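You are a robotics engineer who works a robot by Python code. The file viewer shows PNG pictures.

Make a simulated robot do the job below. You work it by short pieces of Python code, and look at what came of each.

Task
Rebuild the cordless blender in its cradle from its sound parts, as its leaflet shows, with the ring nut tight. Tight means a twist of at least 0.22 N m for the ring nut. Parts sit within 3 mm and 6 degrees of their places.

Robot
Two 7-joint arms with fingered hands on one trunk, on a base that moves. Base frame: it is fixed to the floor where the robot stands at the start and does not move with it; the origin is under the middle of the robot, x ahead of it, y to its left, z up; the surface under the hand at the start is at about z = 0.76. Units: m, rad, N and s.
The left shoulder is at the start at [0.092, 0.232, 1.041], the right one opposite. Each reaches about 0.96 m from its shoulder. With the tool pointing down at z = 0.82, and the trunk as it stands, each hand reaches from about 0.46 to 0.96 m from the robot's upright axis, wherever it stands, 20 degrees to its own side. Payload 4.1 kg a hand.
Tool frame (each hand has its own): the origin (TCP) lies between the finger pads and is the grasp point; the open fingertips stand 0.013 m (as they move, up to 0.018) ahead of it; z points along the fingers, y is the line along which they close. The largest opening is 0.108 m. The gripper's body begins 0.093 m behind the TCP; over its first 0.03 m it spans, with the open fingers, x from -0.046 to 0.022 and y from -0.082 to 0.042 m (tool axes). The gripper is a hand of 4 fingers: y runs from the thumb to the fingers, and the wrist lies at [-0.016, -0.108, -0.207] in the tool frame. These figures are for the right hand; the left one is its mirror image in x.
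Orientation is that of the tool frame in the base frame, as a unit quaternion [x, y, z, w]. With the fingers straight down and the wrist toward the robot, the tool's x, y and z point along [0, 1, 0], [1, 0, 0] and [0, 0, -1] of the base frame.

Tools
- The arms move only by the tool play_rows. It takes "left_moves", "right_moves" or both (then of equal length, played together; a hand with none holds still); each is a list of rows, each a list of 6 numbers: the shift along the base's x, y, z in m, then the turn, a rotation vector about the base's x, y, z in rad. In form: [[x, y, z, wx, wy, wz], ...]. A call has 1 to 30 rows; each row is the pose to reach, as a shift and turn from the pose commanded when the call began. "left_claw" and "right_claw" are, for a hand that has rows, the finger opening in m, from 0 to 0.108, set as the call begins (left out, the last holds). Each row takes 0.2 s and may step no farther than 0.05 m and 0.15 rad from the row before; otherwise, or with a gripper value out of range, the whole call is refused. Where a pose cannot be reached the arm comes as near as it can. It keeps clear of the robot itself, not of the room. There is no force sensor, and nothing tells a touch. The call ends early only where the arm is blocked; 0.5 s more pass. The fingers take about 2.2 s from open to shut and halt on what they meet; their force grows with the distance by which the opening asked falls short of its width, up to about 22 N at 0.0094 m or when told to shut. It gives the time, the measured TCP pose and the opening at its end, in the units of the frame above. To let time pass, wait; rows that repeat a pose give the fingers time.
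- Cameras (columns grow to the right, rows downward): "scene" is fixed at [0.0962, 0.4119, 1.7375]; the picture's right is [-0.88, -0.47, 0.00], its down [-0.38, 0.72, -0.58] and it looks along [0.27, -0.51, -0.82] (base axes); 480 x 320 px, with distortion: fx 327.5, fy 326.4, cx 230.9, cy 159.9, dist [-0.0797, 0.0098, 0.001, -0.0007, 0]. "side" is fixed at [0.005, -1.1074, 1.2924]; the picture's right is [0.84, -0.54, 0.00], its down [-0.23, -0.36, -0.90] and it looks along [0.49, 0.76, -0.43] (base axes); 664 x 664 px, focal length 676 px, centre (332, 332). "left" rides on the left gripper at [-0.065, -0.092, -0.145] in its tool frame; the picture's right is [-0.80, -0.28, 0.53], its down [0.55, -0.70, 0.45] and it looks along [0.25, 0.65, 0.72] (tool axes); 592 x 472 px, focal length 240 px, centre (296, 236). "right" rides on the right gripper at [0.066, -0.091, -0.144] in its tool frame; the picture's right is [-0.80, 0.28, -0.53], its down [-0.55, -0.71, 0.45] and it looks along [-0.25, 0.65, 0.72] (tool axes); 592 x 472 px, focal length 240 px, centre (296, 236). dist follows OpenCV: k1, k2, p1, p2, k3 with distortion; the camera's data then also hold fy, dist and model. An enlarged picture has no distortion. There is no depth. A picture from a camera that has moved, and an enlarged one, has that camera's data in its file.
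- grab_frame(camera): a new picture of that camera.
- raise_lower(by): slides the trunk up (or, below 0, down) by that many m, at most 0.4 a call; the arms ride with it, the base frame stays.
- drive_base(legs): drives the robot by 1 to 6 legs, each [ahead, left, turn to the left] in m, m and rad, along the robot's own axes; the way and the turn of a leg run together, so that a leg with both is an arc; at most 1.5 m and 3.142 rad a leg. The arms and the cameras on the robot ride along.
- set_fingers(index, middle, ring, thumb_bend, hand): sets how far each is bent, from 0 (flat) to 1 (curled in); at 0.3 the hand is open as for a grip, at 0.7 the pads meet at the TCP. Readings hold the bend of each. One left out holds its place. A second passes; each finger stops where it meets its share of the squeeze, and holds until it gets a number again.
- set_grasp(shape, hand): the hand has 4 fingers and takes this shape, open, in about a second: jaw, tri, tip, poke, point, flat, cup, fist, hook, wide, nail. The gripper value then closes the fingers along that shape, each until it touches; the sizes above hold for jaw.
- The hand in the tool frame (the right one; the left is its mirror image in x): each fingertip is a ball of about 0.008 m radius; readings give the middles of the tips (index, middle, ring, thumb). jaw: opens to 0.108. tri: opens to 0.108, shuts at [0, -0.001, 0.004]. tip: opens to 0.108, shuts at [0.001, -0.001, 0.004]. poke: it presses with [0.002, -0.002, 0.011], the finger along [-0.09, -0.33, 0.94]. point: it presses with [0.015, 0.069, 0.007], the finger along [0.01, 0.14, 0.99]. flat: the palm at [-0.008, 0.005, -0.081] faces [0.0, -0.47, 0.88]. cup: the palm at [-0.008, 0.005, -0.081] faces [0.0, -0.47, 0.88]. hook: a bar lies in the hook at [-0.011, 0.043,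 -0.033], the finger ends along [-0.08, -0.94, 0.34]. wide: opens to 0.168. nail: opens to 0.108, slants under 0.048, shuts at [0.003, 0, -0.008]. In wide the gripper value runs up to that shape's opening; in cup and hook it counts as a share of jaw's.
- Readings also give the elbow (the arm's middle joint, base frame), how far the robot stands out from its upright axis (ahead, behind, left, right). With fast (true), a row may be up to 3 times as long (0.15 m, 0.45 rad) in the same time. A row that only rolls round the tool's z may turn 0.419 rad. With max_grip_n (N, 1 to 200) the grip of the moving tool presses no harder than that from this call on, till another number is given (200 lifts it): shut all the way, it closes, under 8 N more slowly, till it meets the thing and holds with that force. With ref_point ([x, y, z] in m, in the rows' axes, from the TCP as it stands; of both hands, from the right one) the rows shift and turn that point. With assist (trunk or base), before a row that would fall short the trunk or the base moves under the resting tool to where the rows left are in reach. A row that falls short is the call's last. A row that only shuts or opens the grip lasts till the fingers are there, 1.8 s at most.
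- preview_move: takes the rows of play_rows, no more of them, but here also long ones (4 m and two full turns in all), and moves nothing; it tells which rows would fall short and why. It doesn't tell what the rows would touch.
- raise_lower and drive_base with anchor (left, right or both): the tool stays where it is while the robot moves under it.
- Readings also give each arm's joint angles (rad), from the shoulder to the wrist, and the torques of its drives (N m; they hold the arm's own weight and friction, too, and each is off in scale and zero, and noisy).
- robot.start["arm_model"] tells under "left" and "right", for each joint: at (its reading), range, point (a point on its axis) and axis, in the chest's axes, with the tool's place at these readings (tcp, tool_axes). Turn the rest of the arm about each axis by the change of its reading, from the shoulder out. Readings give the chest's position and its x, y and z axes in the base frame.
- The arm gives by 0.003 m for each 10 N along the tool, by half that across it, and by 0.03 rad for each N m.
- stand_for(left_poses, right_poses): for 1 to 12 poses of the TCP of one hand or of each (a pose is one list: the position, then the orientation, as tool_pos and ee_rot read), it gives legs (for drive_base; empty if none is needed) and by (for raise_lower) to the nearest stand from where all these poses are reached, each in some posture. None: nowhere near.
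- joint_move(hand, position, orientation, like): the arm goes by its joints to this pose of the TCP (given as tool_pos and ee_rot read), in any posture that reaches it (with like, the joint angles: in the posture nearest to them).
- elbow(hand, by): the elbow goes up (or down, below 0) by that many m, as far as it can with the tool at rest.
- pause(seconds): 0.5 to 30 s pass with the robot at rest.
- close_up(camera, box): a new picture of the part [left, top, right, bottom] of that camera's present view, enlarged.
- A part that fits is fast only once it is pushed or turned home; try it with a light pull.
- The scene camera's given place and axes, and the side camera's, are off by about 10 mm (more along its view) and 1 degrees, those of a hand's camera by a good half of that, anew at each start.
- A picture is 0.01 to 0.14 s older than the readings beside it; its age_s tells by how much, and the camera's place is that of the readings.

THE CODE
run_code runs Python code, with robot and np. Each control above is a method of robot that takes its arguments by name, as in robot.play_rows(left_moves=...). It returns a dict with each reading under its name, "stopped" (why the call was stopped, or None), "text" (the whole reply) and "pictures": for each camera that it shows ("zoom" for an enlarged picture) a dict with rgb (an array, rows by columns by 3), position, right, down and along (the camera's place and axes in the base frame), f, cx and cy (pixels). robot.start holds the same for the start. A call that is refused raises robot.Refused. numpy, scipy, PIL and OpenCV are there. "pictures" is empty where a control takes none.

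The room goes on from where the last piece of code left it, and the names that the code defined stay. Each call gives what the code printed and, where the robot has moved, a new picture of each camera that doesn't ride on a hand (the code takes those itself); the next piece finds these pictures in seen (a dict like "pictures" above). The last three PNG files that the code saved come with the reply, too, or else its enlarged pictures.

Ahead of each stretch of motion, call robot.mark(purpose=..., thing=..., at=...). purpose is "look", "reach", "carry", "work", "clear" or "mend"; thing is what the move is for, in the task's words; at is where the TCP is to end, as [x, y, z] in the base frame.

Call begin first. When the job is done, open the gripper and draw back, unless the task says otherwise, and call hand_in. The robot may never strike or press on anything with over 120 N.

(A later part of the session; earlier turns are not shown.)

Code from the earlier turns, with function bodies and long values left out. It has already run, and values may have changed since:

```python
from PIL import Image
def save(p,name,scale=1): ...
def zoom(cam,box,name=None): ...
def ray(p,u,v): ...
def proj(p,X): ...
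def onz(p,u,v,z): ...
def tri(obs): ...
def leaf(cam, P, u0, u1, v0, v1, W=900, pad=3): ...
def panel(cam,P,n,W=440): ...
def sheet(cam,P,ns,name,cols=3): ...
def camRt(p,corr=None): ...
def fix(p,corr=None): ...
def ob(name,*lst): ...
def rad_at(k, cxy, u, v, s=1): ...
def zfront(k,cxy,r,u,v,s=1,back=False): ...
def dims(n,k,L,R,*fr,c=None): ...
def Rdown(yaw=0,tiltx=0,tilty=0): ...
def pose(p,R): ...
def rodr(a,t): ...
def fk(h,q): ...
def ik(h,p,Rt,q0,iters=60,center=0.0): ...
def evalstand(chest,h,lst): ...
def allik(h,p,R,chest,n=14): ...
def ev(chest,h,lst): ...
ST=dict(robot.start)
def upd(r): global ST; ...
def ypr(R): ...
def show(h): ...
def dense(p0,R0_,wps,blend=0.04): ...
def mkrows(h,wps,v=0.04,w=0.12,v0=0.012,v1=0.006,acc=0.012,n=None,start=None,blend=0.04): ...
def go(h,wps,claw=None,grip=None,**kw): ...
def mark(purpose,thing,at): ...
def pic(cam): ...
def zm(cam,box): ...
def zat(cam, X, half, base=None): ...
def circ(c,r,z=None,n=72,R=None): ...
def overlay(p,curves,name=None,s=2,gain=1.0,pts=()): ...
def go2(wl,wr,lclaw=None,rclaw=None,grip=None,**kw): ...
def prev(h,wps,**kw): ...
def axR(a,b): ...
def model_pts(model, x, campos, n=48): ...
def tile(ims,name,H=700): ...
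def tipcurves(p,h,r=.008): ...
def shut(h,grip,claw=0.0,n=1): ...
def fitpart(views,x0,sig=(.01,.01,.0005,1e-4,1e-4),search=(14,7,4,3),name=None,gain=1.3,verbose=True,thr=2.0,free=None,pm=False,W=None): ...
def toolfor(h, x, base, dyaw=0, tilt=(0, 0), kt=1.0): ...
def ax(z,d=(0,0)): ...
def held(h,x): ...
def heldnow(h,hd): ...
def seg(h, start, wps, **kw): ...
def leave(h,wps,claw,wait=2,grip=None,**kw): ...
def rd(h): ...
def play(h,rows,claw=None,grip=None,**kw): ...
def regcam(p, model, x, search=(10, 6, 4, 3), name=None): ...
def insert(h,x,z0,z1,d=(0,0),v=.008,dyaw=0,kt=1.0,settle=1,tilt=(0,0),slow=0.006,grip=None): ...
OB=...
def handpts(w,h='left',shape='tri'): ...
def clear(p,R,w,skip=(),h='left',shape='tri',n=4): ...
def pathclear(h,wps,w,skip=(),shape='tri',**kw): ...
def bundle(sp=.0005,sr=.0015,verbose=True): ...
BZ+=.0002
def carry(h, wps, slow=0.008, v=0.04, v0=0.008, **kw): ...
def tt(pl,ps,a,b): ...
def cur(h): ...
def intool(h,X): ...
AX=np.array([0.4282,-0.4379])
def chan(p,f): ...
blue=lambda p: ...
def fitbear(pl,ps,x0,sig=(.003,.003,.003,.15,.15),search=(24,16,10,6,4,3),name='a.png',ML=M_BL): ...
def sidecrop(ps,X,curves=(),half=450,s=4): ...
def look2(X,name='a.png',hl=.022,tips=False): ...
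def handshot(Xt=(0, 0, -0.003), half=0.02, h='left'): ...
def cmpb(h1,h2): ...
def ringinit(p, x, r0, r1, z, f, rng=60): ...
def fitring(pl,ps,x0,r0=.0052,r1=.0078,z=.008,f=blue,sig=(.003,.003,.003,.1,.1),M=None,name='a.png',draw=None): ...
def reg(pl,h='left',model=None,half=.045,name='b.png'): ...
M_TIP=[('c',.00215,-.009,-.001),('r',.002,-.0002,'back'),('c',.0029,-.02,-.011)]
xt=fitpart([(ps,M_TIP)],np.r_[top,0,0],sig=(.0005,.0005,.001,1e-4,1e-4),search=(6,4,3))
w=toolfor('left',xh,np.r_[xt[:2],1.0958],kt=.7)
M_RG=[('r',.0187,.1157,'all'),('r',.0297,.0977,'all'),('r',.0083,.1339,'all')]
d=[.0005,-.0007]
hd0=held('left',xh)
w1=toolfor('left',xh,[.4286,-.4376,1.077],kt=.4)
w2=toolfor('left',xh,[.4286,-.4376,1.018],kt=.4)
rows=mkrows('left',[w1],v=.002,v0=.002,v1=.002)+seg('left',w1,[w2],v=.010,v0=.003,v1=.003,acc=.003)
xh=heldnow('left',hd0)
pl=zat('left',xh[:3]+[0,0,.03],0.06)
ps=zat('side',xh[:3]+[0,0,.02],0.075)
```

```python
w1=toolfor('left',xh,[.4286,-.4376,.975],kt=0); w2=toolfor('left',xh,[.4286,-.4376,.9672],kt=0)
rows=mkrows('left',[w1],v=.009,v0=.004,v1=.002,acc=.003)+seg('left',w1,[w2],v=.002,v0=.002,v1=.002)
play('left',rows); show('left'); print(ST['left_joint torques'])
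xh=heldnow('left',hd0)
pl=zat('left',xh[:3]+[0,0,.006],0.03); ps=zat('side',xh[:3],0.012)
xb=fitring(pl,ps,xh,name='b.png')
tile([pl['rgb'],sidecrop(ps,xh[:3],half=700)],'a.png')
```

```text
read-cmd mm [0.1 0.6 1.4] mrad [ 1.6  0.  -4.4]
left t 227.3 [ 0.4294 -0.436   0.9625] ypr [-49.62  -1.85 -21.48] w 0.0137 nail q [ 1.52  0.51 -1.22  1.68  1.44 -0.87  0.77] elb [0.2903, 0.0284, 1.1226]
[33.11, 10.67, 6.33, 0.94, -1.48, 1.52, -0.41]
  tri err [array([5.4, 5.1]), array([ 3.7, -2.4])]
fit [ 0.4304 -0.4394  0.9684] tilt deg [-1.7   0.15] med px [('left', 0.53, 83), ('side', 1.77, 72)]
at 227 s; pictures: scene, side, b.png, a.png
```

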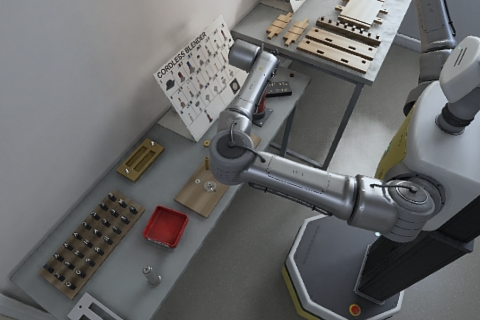

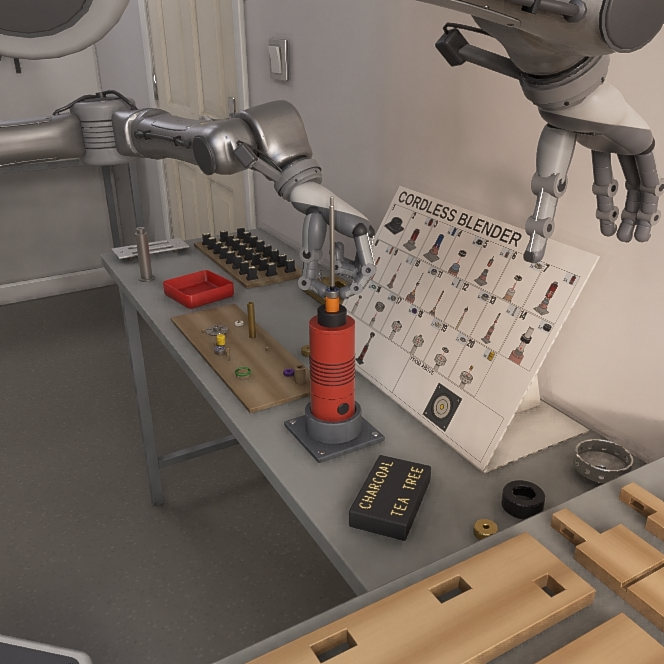

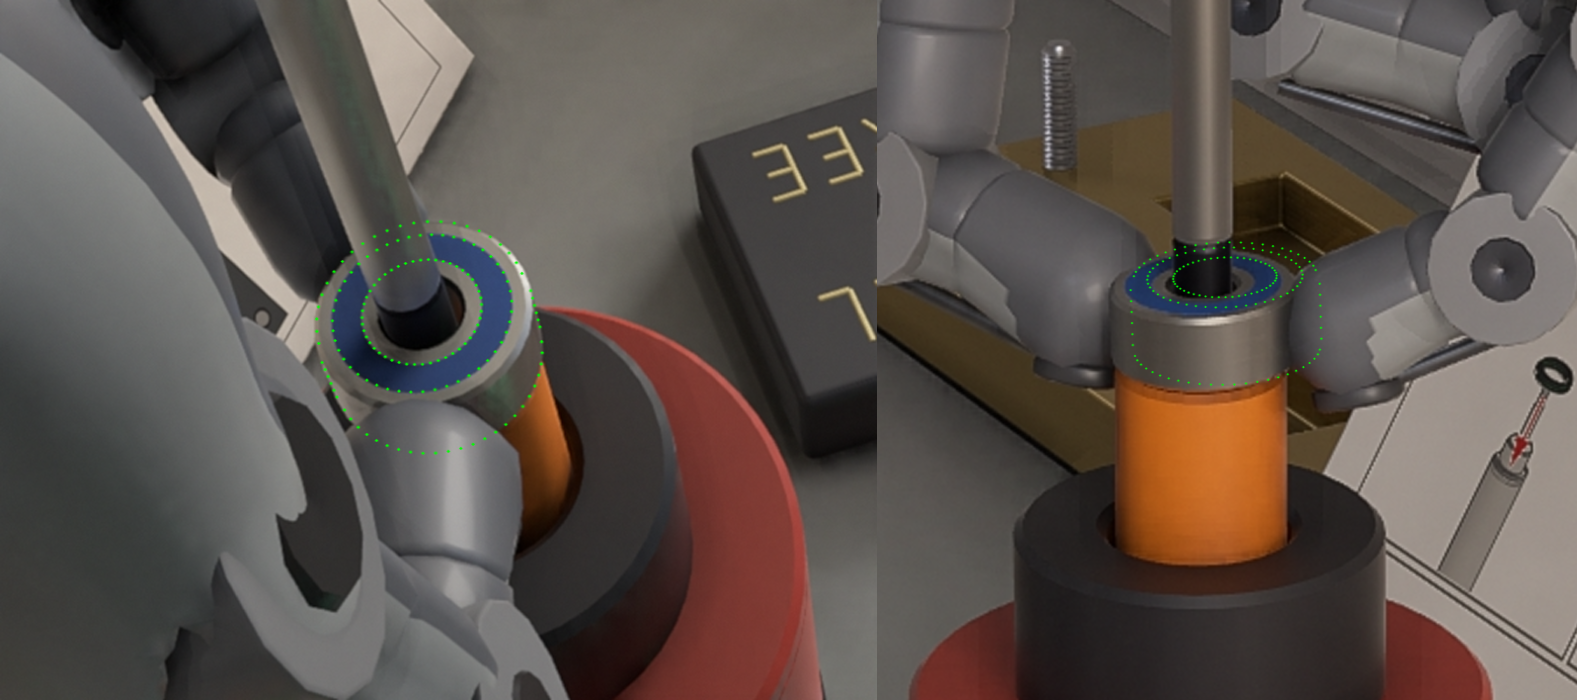

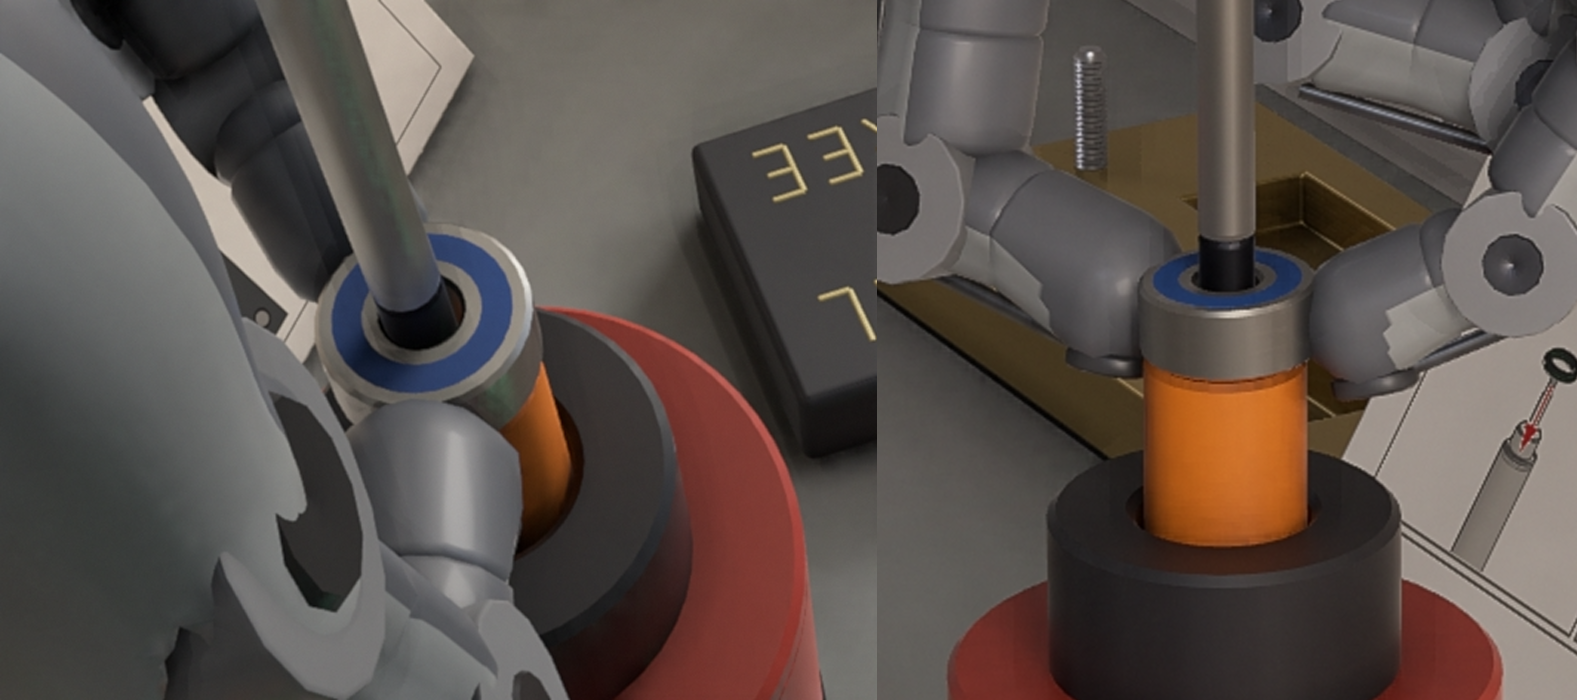

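```python
play('left',[[0,0,-.001,0,0,0],[0,0,-.0018,0,0,0]])
p0,R0=cur('left'); ux=R0[:,0]*[1,1,0]; ux/=np.linalg.norm(ux)
M_SP=[('c',.006,.002,.063),('r',.0057,.0657,'all'),('r',.006,.0003,'front')]
ps=zat('side',[.462,-.114,.80],.045); 
xsp=fitpart([(ps,M_SP)],np.r_[.4624,-.1137,BZ,0,0],sig=(.001,.001,.0005,.005,.005),search=(8,6,4,3),name='b.png')
R=Rdown(-50,0,-8); NB=np.array([-0.0017,-0.0003,-0.0083])
g=np.r_[xsp[:2],.834-.009]-R@NB
wps=[(p0+ux*.035+[0,0,.004],R0,.02),(p0+ux*.05+[0,.09,.0],R0,.05),(g+[0,0,.075],R,.05),(g+[0,0,.024],R)]
OB['bear1']=(AX,.0095,.9755); pathclear('left',wps[1:],.03,shape='nail',skip=('shaftin','bear1','coupin')); prev('left',wps)
mark('clear','bearing',wps[0][0])
rows=[[0]*6]*2+mkrows('left',wps,v=.04,v0=.005,v1=.004); print(len(rows))
```

```text
read-cmd mm [ 0.7 -1.   1.8] mrad [ 1.6  0.  -4.4]
fit [ 0.4627 -0.1136  0.7684] tilt deg [-0.    0.01] med px [('side', 0.38, 132)]
path clearance (0, 'neck', array([ 0.429, -0.436,  0.961]))
every row is in reach
left fingertips at the last pose, as now bent (base frame): [[0.472, -0.126, 0.848], [0.474, -0.1, 0.896], [0.487, -0.086, 0.902], [0.455, -0.103, 0.849]]
16
at 228 s; pictures: scene, side, b.png
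```

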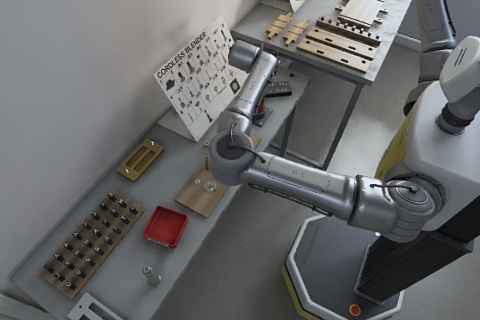

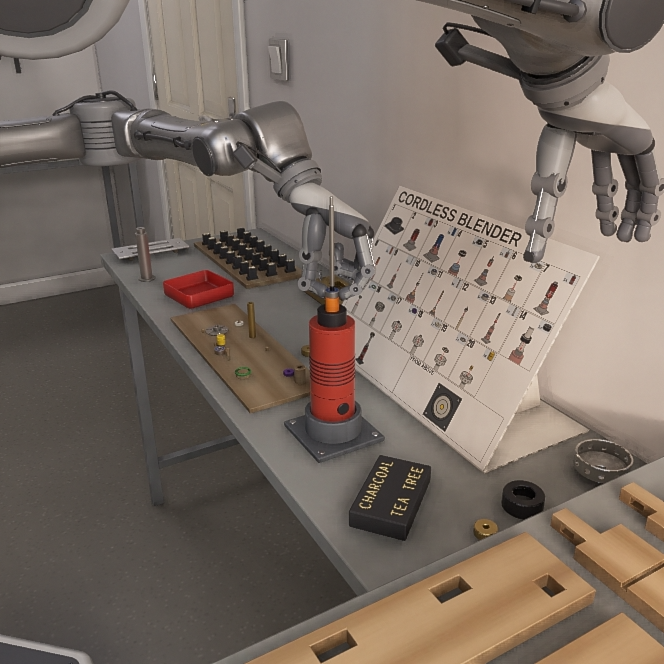

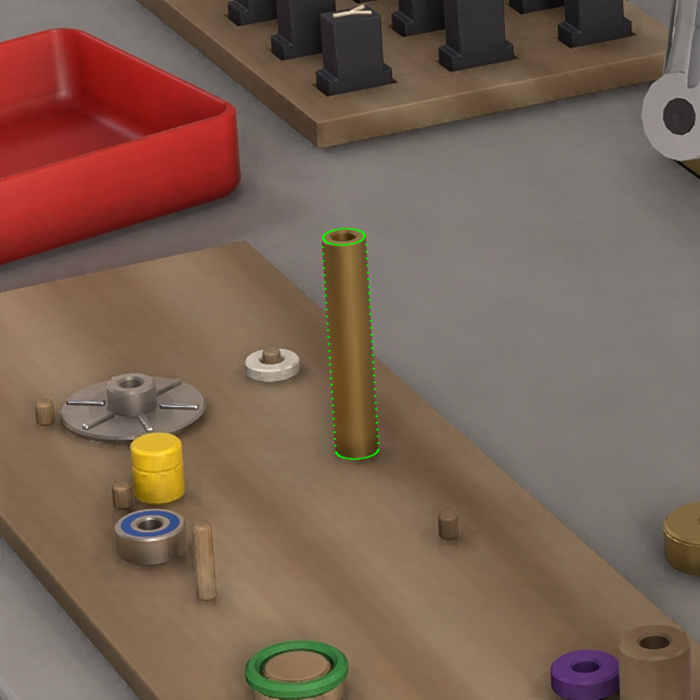

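```python
leave('left',[(p0+ux*.04+[0,.004,.005],R0)],claw=.029,wait=2,grip=22,v=.02,v0=.006,v1=.015)
mark('reach','spacer',g)
go('left',[(p0+ux*.05+[0,.10,.0],R0,.05),(g+[0,0,.075],R,.05),(g+[0,0,.024],R)],v=.04,v0=.02,v1=.003)
pl=zat('left',[.4625,-.1137,.815],0.05); ps=zat('side',[.462,-.114,.80],.045)
xsp=fitpart([(pl,M_SP),(ps,M_SP)],xsp,sig=(.002,.002,.0005,.01,.01),search=(10,6,4,3),name='b.png'); print(intool('left',xsp[:3]+[0,0,.0657]))
p2=zat('side',ax(.97),.012); Image.fromarray(sidecrop(p2,ax(.97),half=700,s=3)).resize((700,700)).save('a.png')
```

```text
read-cmd mm [-0.7 -1.1  1.5] mrad [ 1.6  0.  -4.4]
left t 230.6 [ 0.4602 -0.4065  0.9657] ypr [-49.62  -1.85 -21.48] w 0.0292 nail q [ 1.51  0.55 -1.2   1.62  1.54 -0.87  0.63] elb [0.2895, 0.0438, 1.1289]
  read-cmd mm [-1.1 -0.4  2.5] mrad [-1.6  3.2  2.6]
left t 233.4 [ 0.4633 -0.1134  0.8405] ypr [-50.02   0.01  -8.  ] w 0.0289 nail q [ 1.18  1.07 -1.22  1.92  1.44 -0.8   0.26] elb [0.1849, 0.244, 1.0838]
fit [ 0.4624 -0.1145  0.7689] tilt deg [0.16 0.29] med px [('left', 0.99, 125), ('side', 0.37, 132)]
[ 0.5  0.1  7.3 -0.5  0.2  6.1]
at 233 s; pictures: scene, side, b.png, a.png
```

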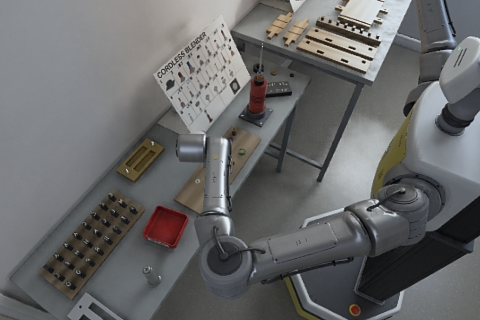

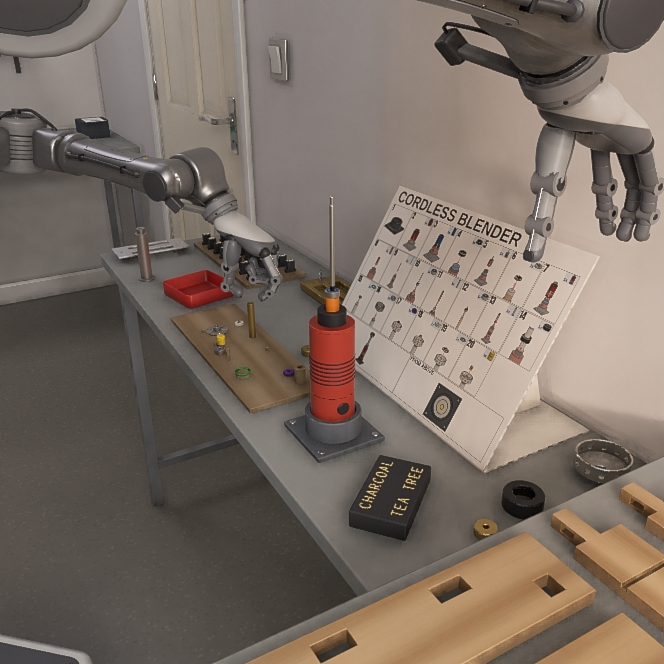

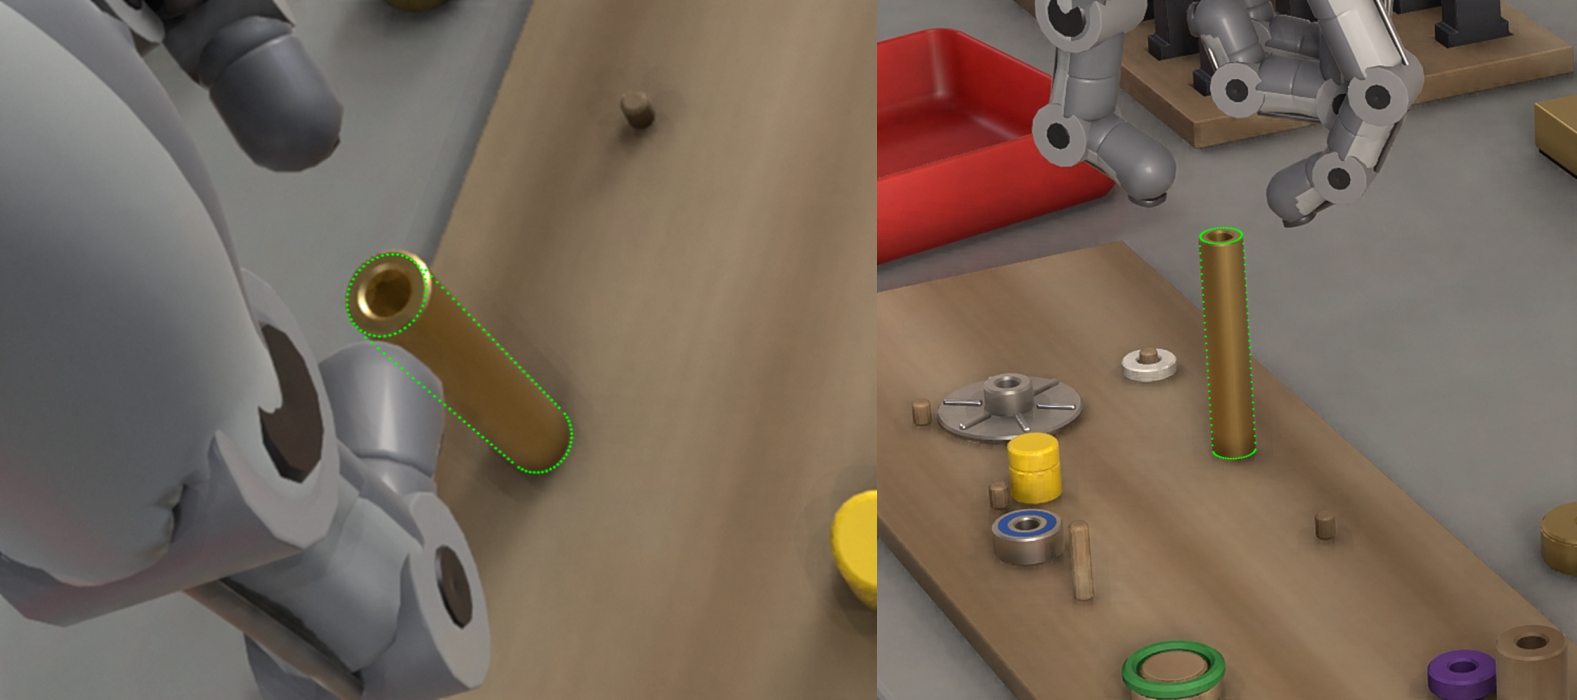

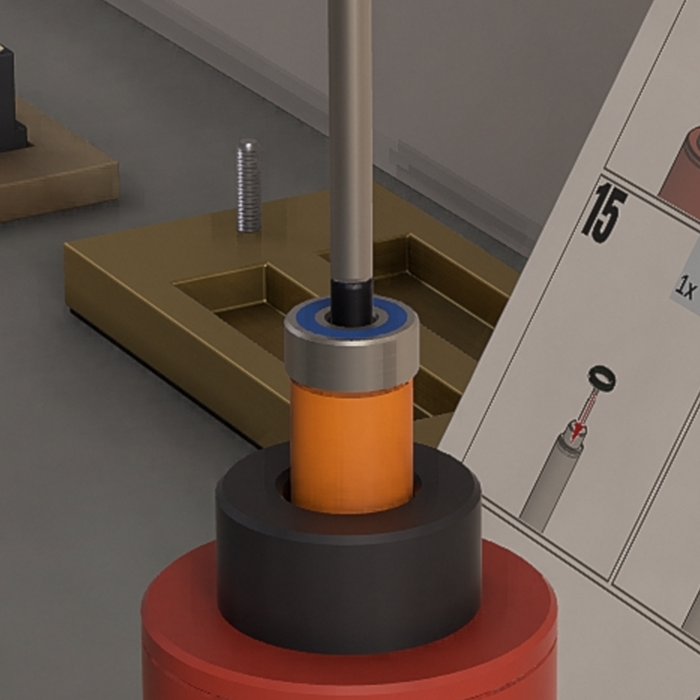

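```python
p0,R=cur('left'); g=p0+[0,0,-.024]-.0002*R[:,0]
rows=mkrows('left',[(g,R)],v=.007,v0=.004,v1=.002)
play('left',rows,claw=.020); shut('left',8)
mark('carry','spacer',ax(1.03))
play('left',[[0,0,z,0,0,0] for z in (.003,.008,.015,.022,.027)]); show('left'); print(ST['left_fingertips'])
X=xsp[:3]+[0,0,.027]
pl=zat('left',X+[0,0,.04],0.045); ps=zat('side',X+[0,0,.03],.045)
M_SPH=[('c',.006,.002,.04),('r',.0057,.0657,'all'),('r',.006,.0003,'front')]
xh=fitpart([(pl,M_SPH),(ps,M_SPH)],np.r_[X,0,0],sig=(.002,.002,.001,.03,.03),search=(10,6,4,3),name='b.png'); print(intool('left',xh),intool('left',xh[:3]+.057*axR(xh[3],xh[4])[:,2]))
```

```text
read-cmd mm [-0.5  0.5  0.4] mrad [-0.4  5.8  2.4]
  read-cmd mm [-0.5  0.4  0.2] mrad [-0.4  5.8  2.4]
left t 236.1 [ 0.4632 -0.1136  0.8166] ypr [-50.02   0.01  -8.  ] w 0.0078 nail q [ 1.16  1.06 -1.26  1.91  1.42 -0.76  0.27] elb [0.1827, 0.2423, 1.0782]
[[-0.003, 0.0112, -0.0079], [0.0088, -0.0041, -0.0568], [0.0271, -0.007, -0.0642], [-0.0006, -0.0137, -0.0093]] [0.73, 0.96, 0.98, 0.29]
  read-cmd mm [-0.3  0.5  2.1] mrad [-1.6  3.2  2.6]
left t 237.6 [ 0.4632 -0.1136  0.8436] ypr [-50.02   0.01  -8.  ] w 0.0072 nail q [ 1.2   1.08 -1.24  1.92  1.46 -0.8   0.27] elb [0.1865, 0.2429, 1.0886]
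[[-0.003, 0.0112, -0.0079], [0.0088, -0.0025, -0.0639], [0.0276, -0.0041, -0.0717], [-0.0006, -0.0137, -0.0093]]
fit [ 0.463  -0.1129  0.7961] tilt deg [-1.13 -1.18] med px [('left', 1.32, 127), ('side', 0.45, 132)]
[ 6.7 -0.5 48.   6.9 -0.6 46.9] [-2.8 -0.3 -8.2 -2.6 -0.4 -9.3]
at 238 s; pictures: scene, side, b.png
```

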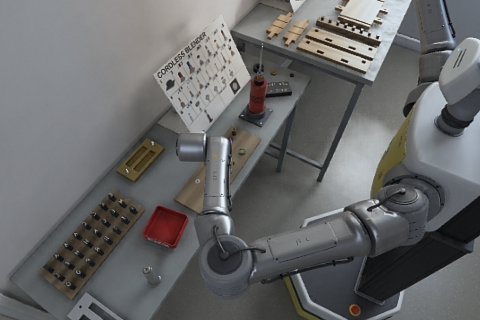

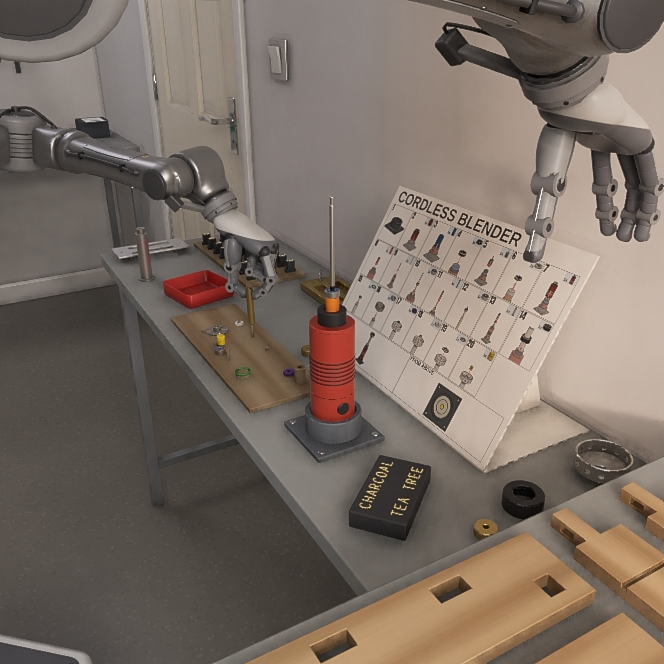

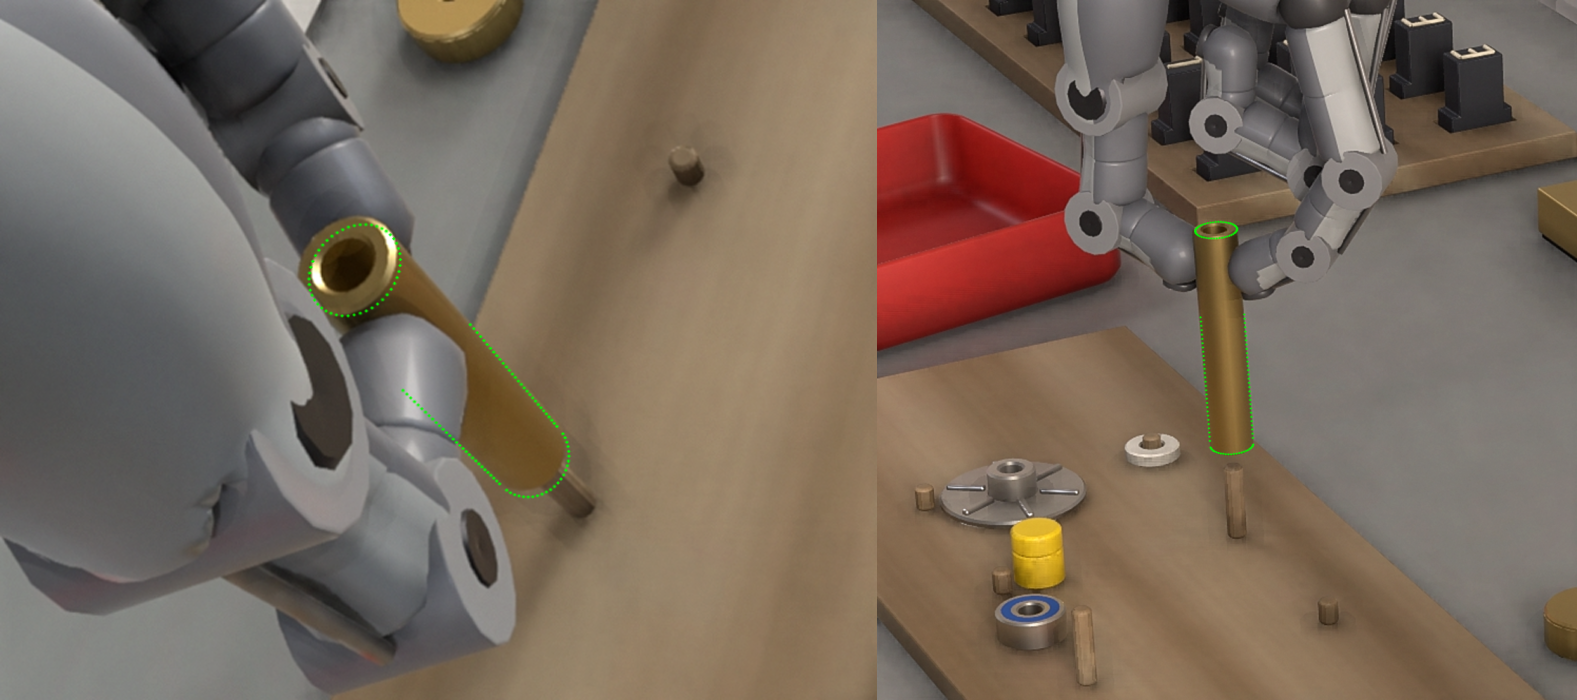

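```python
OB.pop('spacer',None); OB['pegs']=(xsp[:2].copy(),.0025,.790)
brass=lambda p: chan(p,lambda r,g,b:((r-b)/(r+8)-.25)*600)
M_SPH=[('c',.006,.002,.04),('r',.0059,.0652,'back'),('r',.0059,.0005,'front')]
xh=fitpart([(brass(pl),M_SPH),(brass(ps),M_SPH)],np.r_[xh[:3],-.01,-.01],sig=(.002,.002,.001,.03,.03),search=(10,6,4,3),name='b.png')
hd0=held('left',xh); print(hd0); h1=handshot()
p2=zat('side',ax(1.09),.012); xt=fitpart([(p2,M_TIP)],xt,sig=(.002,.002,.0005,1e-4,1e-4),search=(10,6,4,3))
p0,R=cur('left')
w=toolfor('left',xh,np.r_[xt[:2],1.102],kt=.7)
wps=[(p0+[0,0,.05],R,.04),(w[0]+[0,.11,.014],w[1],.08),(w[0]+[0,0,.014],w[1],.008),w]
prev('left',wps)
```

```text
fit [ 0.4631 -0.1132  0.7957] tilt deg [-1.66 -0.45] med px [('left', 0.78, 94), ('side', 0.49, 108)]
(array([ 0.0068, -0.0003,  0.0474]), array([-0.166 , -0.0128, -0.986 ]))
fit [ 0.4287 -0.4375  1.0932] tilt deg [-0.  0.] med px [('side', 0.55, 50)]
every row is in reach
left fingertips at the last pose, as now bent (base frame): [[0.436, -0.448, 1.158], [0.443, -0.425, 1.211], [0.457, -0.411, 1.216], [0.422, -0.428, 1.159]]
at 238 s; pictures: scene, side, b.png
```

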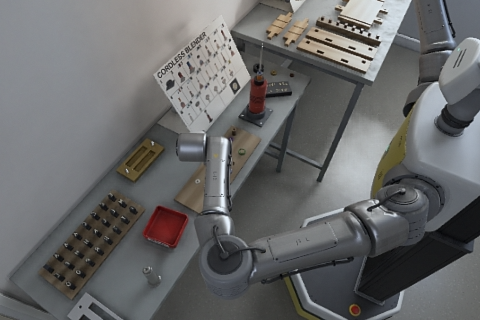

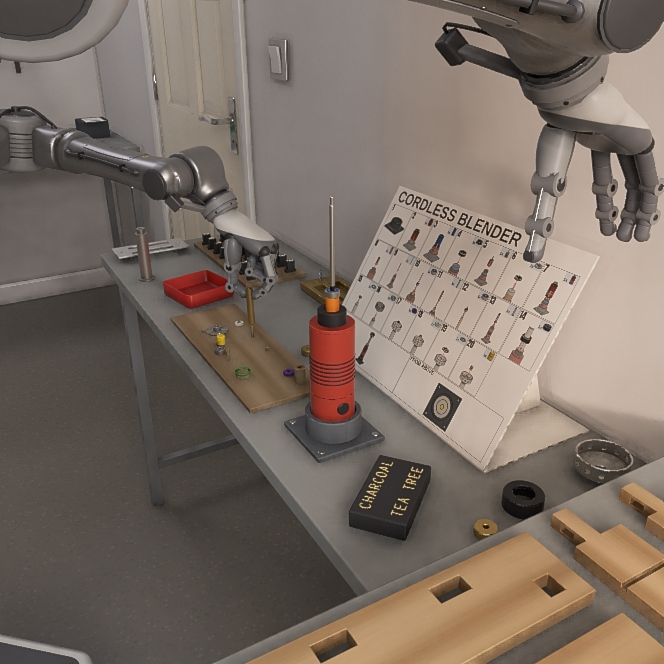

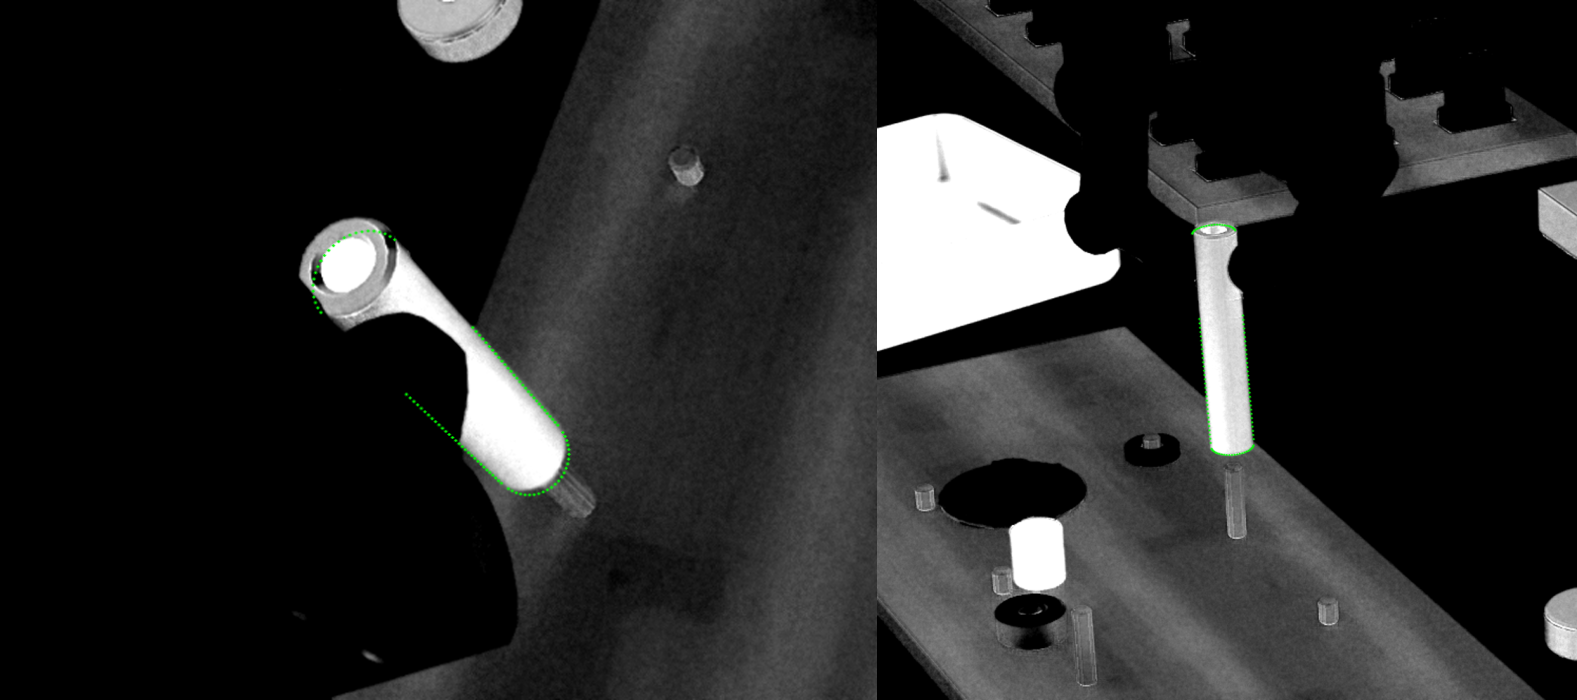

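```python
brass=lambda p: chan(p,lambda r,g,b:np.clip(((r-b)/(r+8)-.27)*600,0,120)*2)
xh=fitpart([(brass(pl),M_SPH),(brass(ps),M_SPH)],np.r_[.4627,-.1135,.7958,.005,.0],sig=(.002,.002,.001,.03,.03),search=(10,6,4,3),name='b.png')
hd0=held('left',xh); print(hd0)
w=toolfor('left',xh,np.r_[xt[:2],1.102],kt=.7)
wps=[(p0+[0,0,.05],R,.04),(w[0]+[0,.11,.014],w[1],.08),(w[0]+[0,0,.014],w[1],.008),w]
carry('left',wps,slow=.005,v=.04)
xh=heldnow('left',hd0)
pl=zat('left',xh[:3]+[0,0,.03],0.05); ps=zat('side',xh[:3]+[0,0,.02],.045)
pn=reg(pl,model=M_RG[:2],name=None)
xh=fitpart([(brass(pl),M_SPH),(brass(ps),M_SPH)],xh,sig=(.002,.002,.002,.03,.03),search=(10,6,4,3))
tile([overlay(p,[model_pts(M_SPH,xh,fix(p)['position'])[0],(model_pts(M_TIP,xt,fix(p)['position'])[0],1)],s=1.5) for p in (pl,ps)],'a.png'); print(xh[:3]-xt[:3])
```

```text
fit [ 0.4629 -0.1133  0.7958] tilt deg [-1.21 -0.22] med px [('left', 0.68, 91), ('side', 0.32, 108)]
(array([ 0.0066, -0.0004,  0.0473]), array([-0.1577, -0.0108, -0.9874]))
  read-cmd mm [-0.4  0.2  1.1] mrad [-2.4 -2.3  0.5]
left t 241.9 [ 0.4297 -0.4376  1.1497] ypr [-50.02   0.44  -8.75] w 0.007 nail q [ 1.88  0.51 -1.13  1.51  1.66 -1.17  0.67] elb [0.2677, -0.0176, 1.261]
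  cam shift mm [-0.04  0.   -1.58]
fit [ 0.4293 -0.4375  1.1023] tilt deg [ 0.24 -1.43] med px [('left', 0.52, 92), ('side', 0.57, 108)]
[ 0.0006 -0.      0.0091]
at 242 s; pictures: scene, side, b.png, a.png
```

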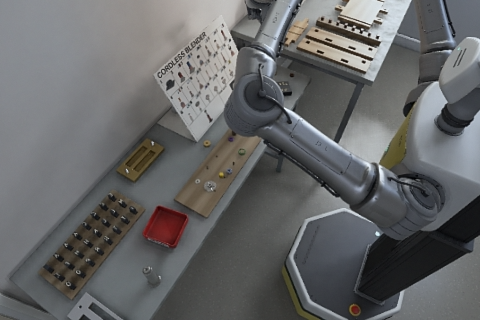

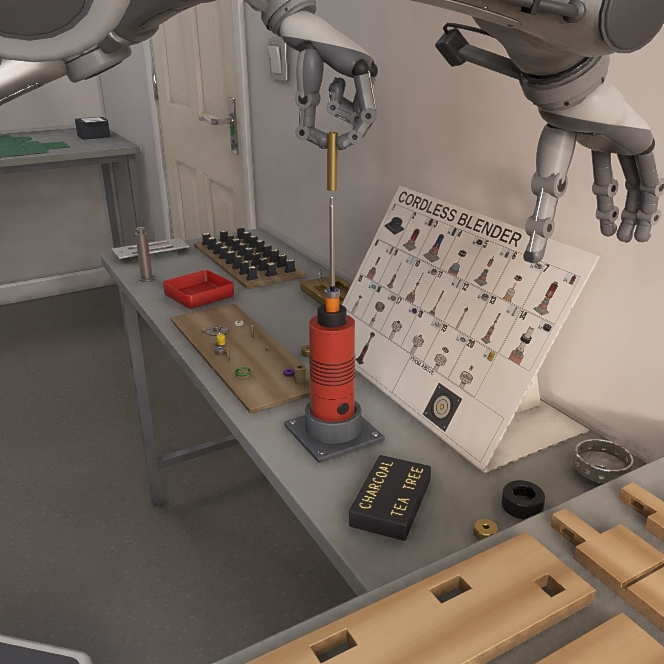

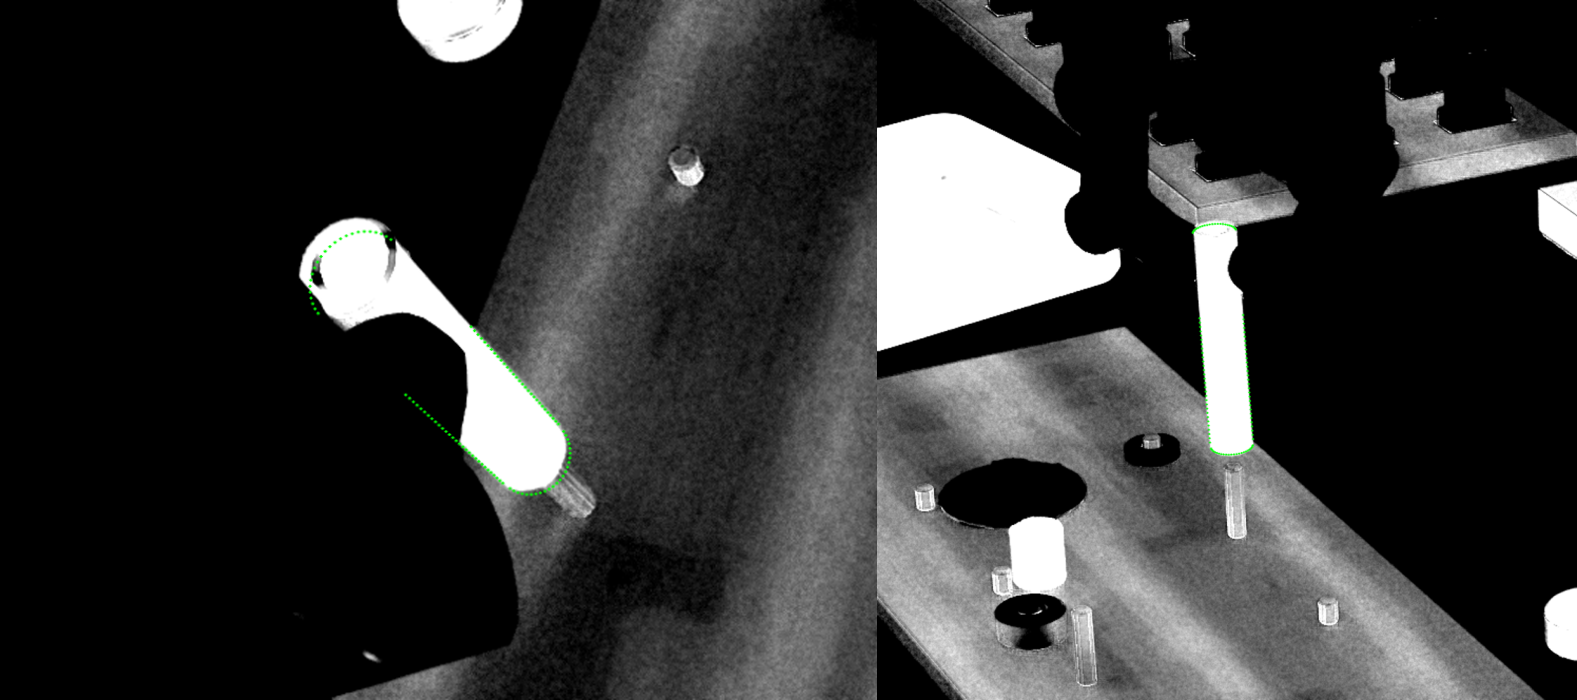

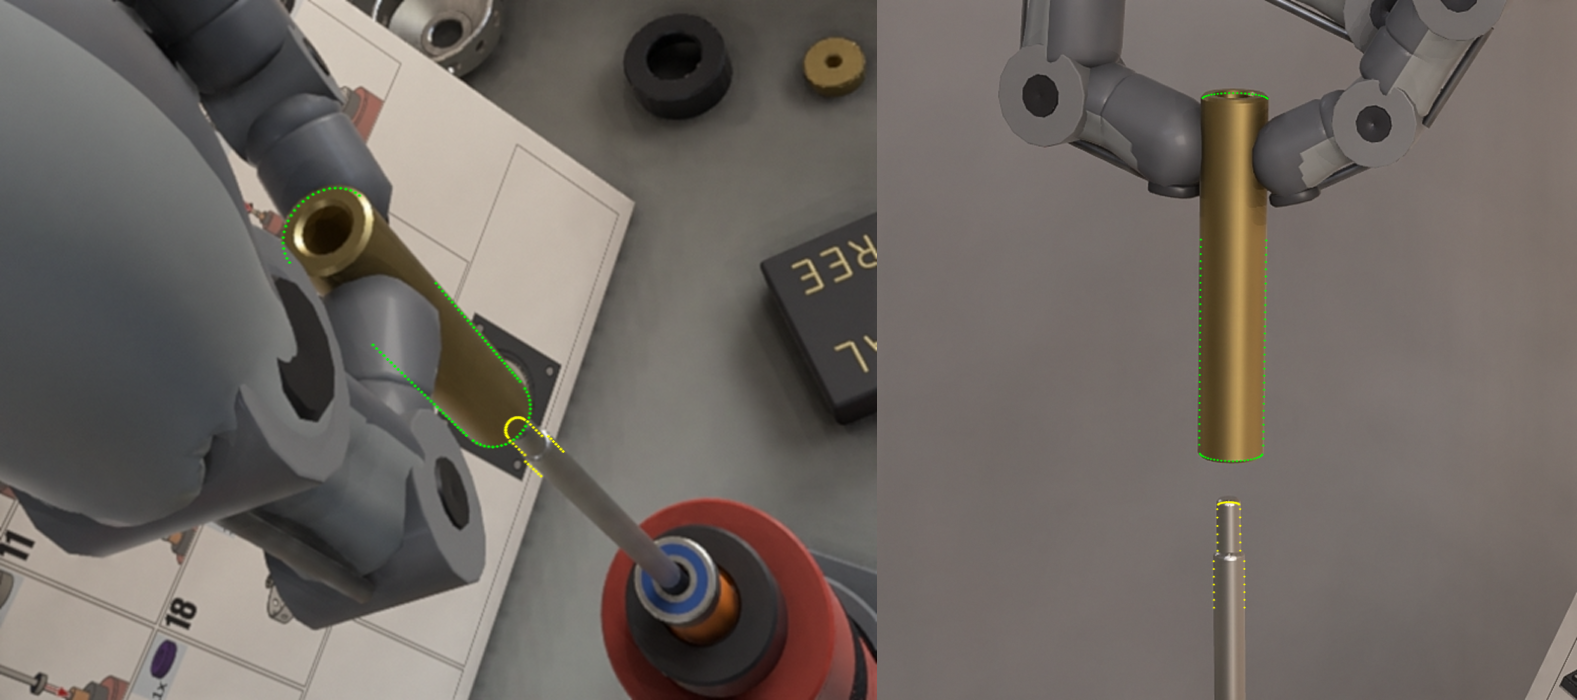

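```python
hd0=held('left',xh)
w0=toolfor('left',xh,np.r_[xt[:2],1.096],kt=.5); w1=toolfor('left',xh,np.r_[xt[:2],1.085],kt=.5)
rows=mkrows('left',[w0],v=.002,v0=.002,v1=.002)+seg('left',w0,[w1],v=.002,v0=.002,v1=.002)
play('left',rows); show('left')
xh=heldnow('left',hd0)
pl=zat('left',xh[:3]+[0,0,.03],0.05); ps=zat('side',xh[:3]+[0,0,.02],.045)
pn=reg(pl,model=M_RG[:2],name=None)
xh=fitpart([(brass(pl),M_SPH),(brass(ps),M_SPH)],xh,sig=(.002,.002,.002,.03,.03),search=(10,6,4,3))
tile([overlay(p,[model_pts(M_SPH,xh,fix(p)['position'])[0],(model_pts(M_TIP,xt,fix(p)['position'])[0],1)],s=1.5) for p in (pl,ps)],'a.png'); print(xh[:3]-xt[:3])
```

```text
read-cmd mm [ 0.3 -0.7  1.3] mrad [-1.   6.7  1.5]
left t 244.4 [ 0.429  -0.437   1.1324] ypr [-50.02  -0.19  -9.12] w 0.0063 nail q [ 1.85  0.52 -1.14  1.55  1.63 -1.14  0.7 ] elb [0.271, -0.0122, 1.2517]
  cam shift mm [-0.6  -0.94 -1.57]
fit [ 0.4273 -0.4366  1.0849] tilt deg [ 0.27 -2.01] med px [('left', 0.36, 93), ('side', 0.6, 108)]
[-0.0014  0.0008 -0.0084]
at 245 s; pictures: scene, side, a.png
```

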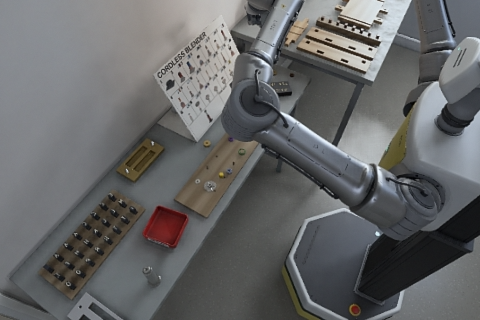

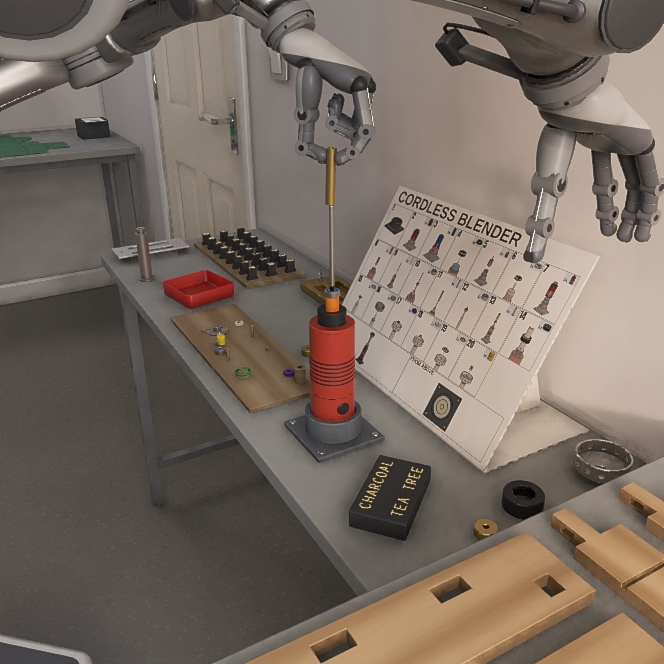

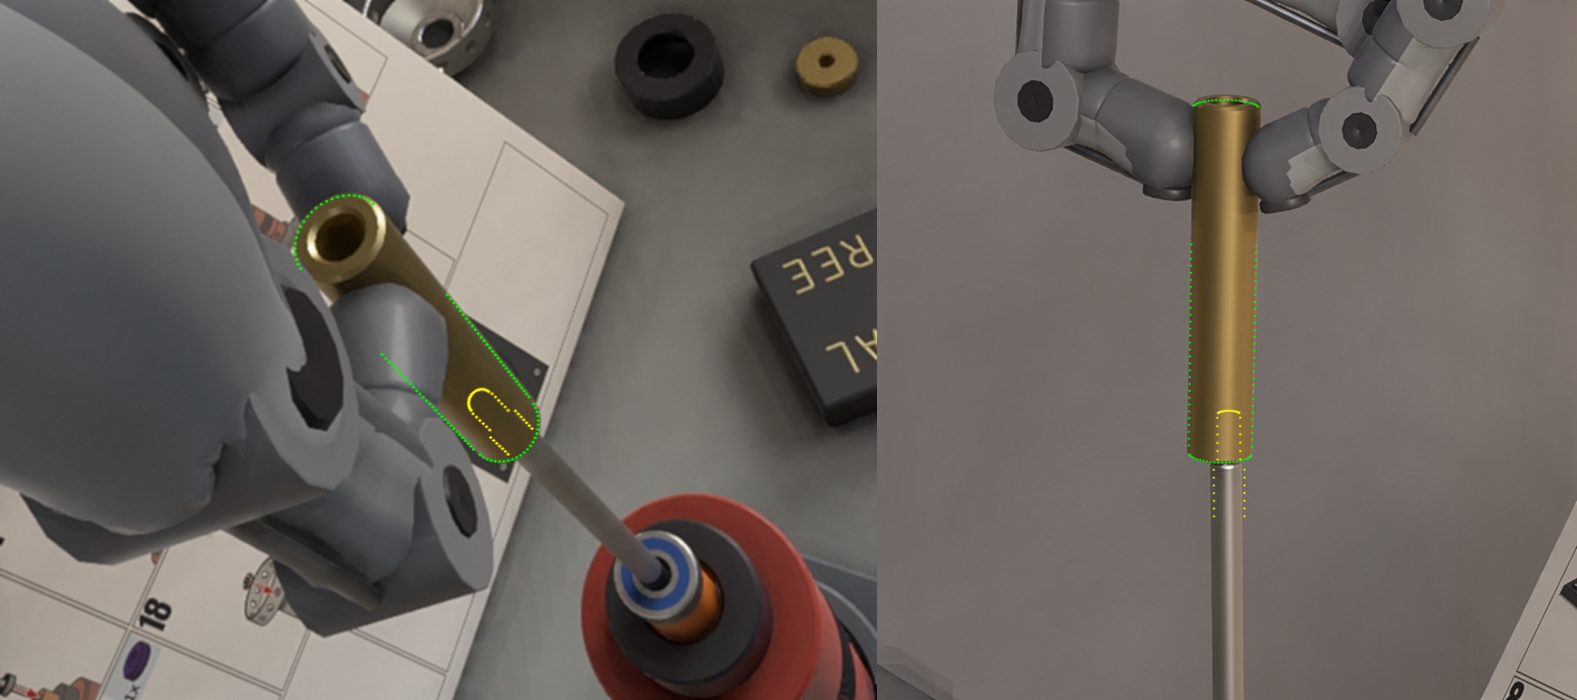

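```python
hd0=held('left',xh)
c=np.array([.4285,-.4374])
w0=toolfor('left',xh,np.r_[c,1.0845],kt=.5); w1=toolfor('left',xh,np.r_[c,1.077],kt=.5); w2=toolfor('left',xh,np.r_[c,1.012],kt=.6)
rows=mkrows('left',[w0],n=2)+seg('left',w0,[w1],v=.002,v0=.002,v1=.002)+seg('left',w1,[w2],v=.009,v0=.003,v1=.004,acc=.003)
play('left',rows); show('left'); print(ST['left_joint torques'])
xh=heldnow('left',hd0)
pl=zat('left',xh[:3]+[0,0,.05],0.05); ps=zat('side',xh[:3]+[0,0,.04],.05)
tile([overlay(p,[model_pts(M_SPH,xh,fix(p)['position'])[0]],s=1.5) for p in (pl,ps)],'a.png')
```

```text
read-cmd mm [ 0.2 -1.1  1. ] mrad [-0.1 -0.2 -1.3]
left t 248.0 [ 0.43   -0.4368  1.0596] ypr [-50.01  -1.21  -9.77] w 0.0058 nail q [ 1.73  0.52 -1.21  1.67  1.48 -1.03  0.78] elb [0.2843, 0.0066, 1.2096]
[31.76, 13.35, 7.39, 0.35, -1.79, 1.47, -0.3]
at 248 s; pictures: scene, side, a.png
```

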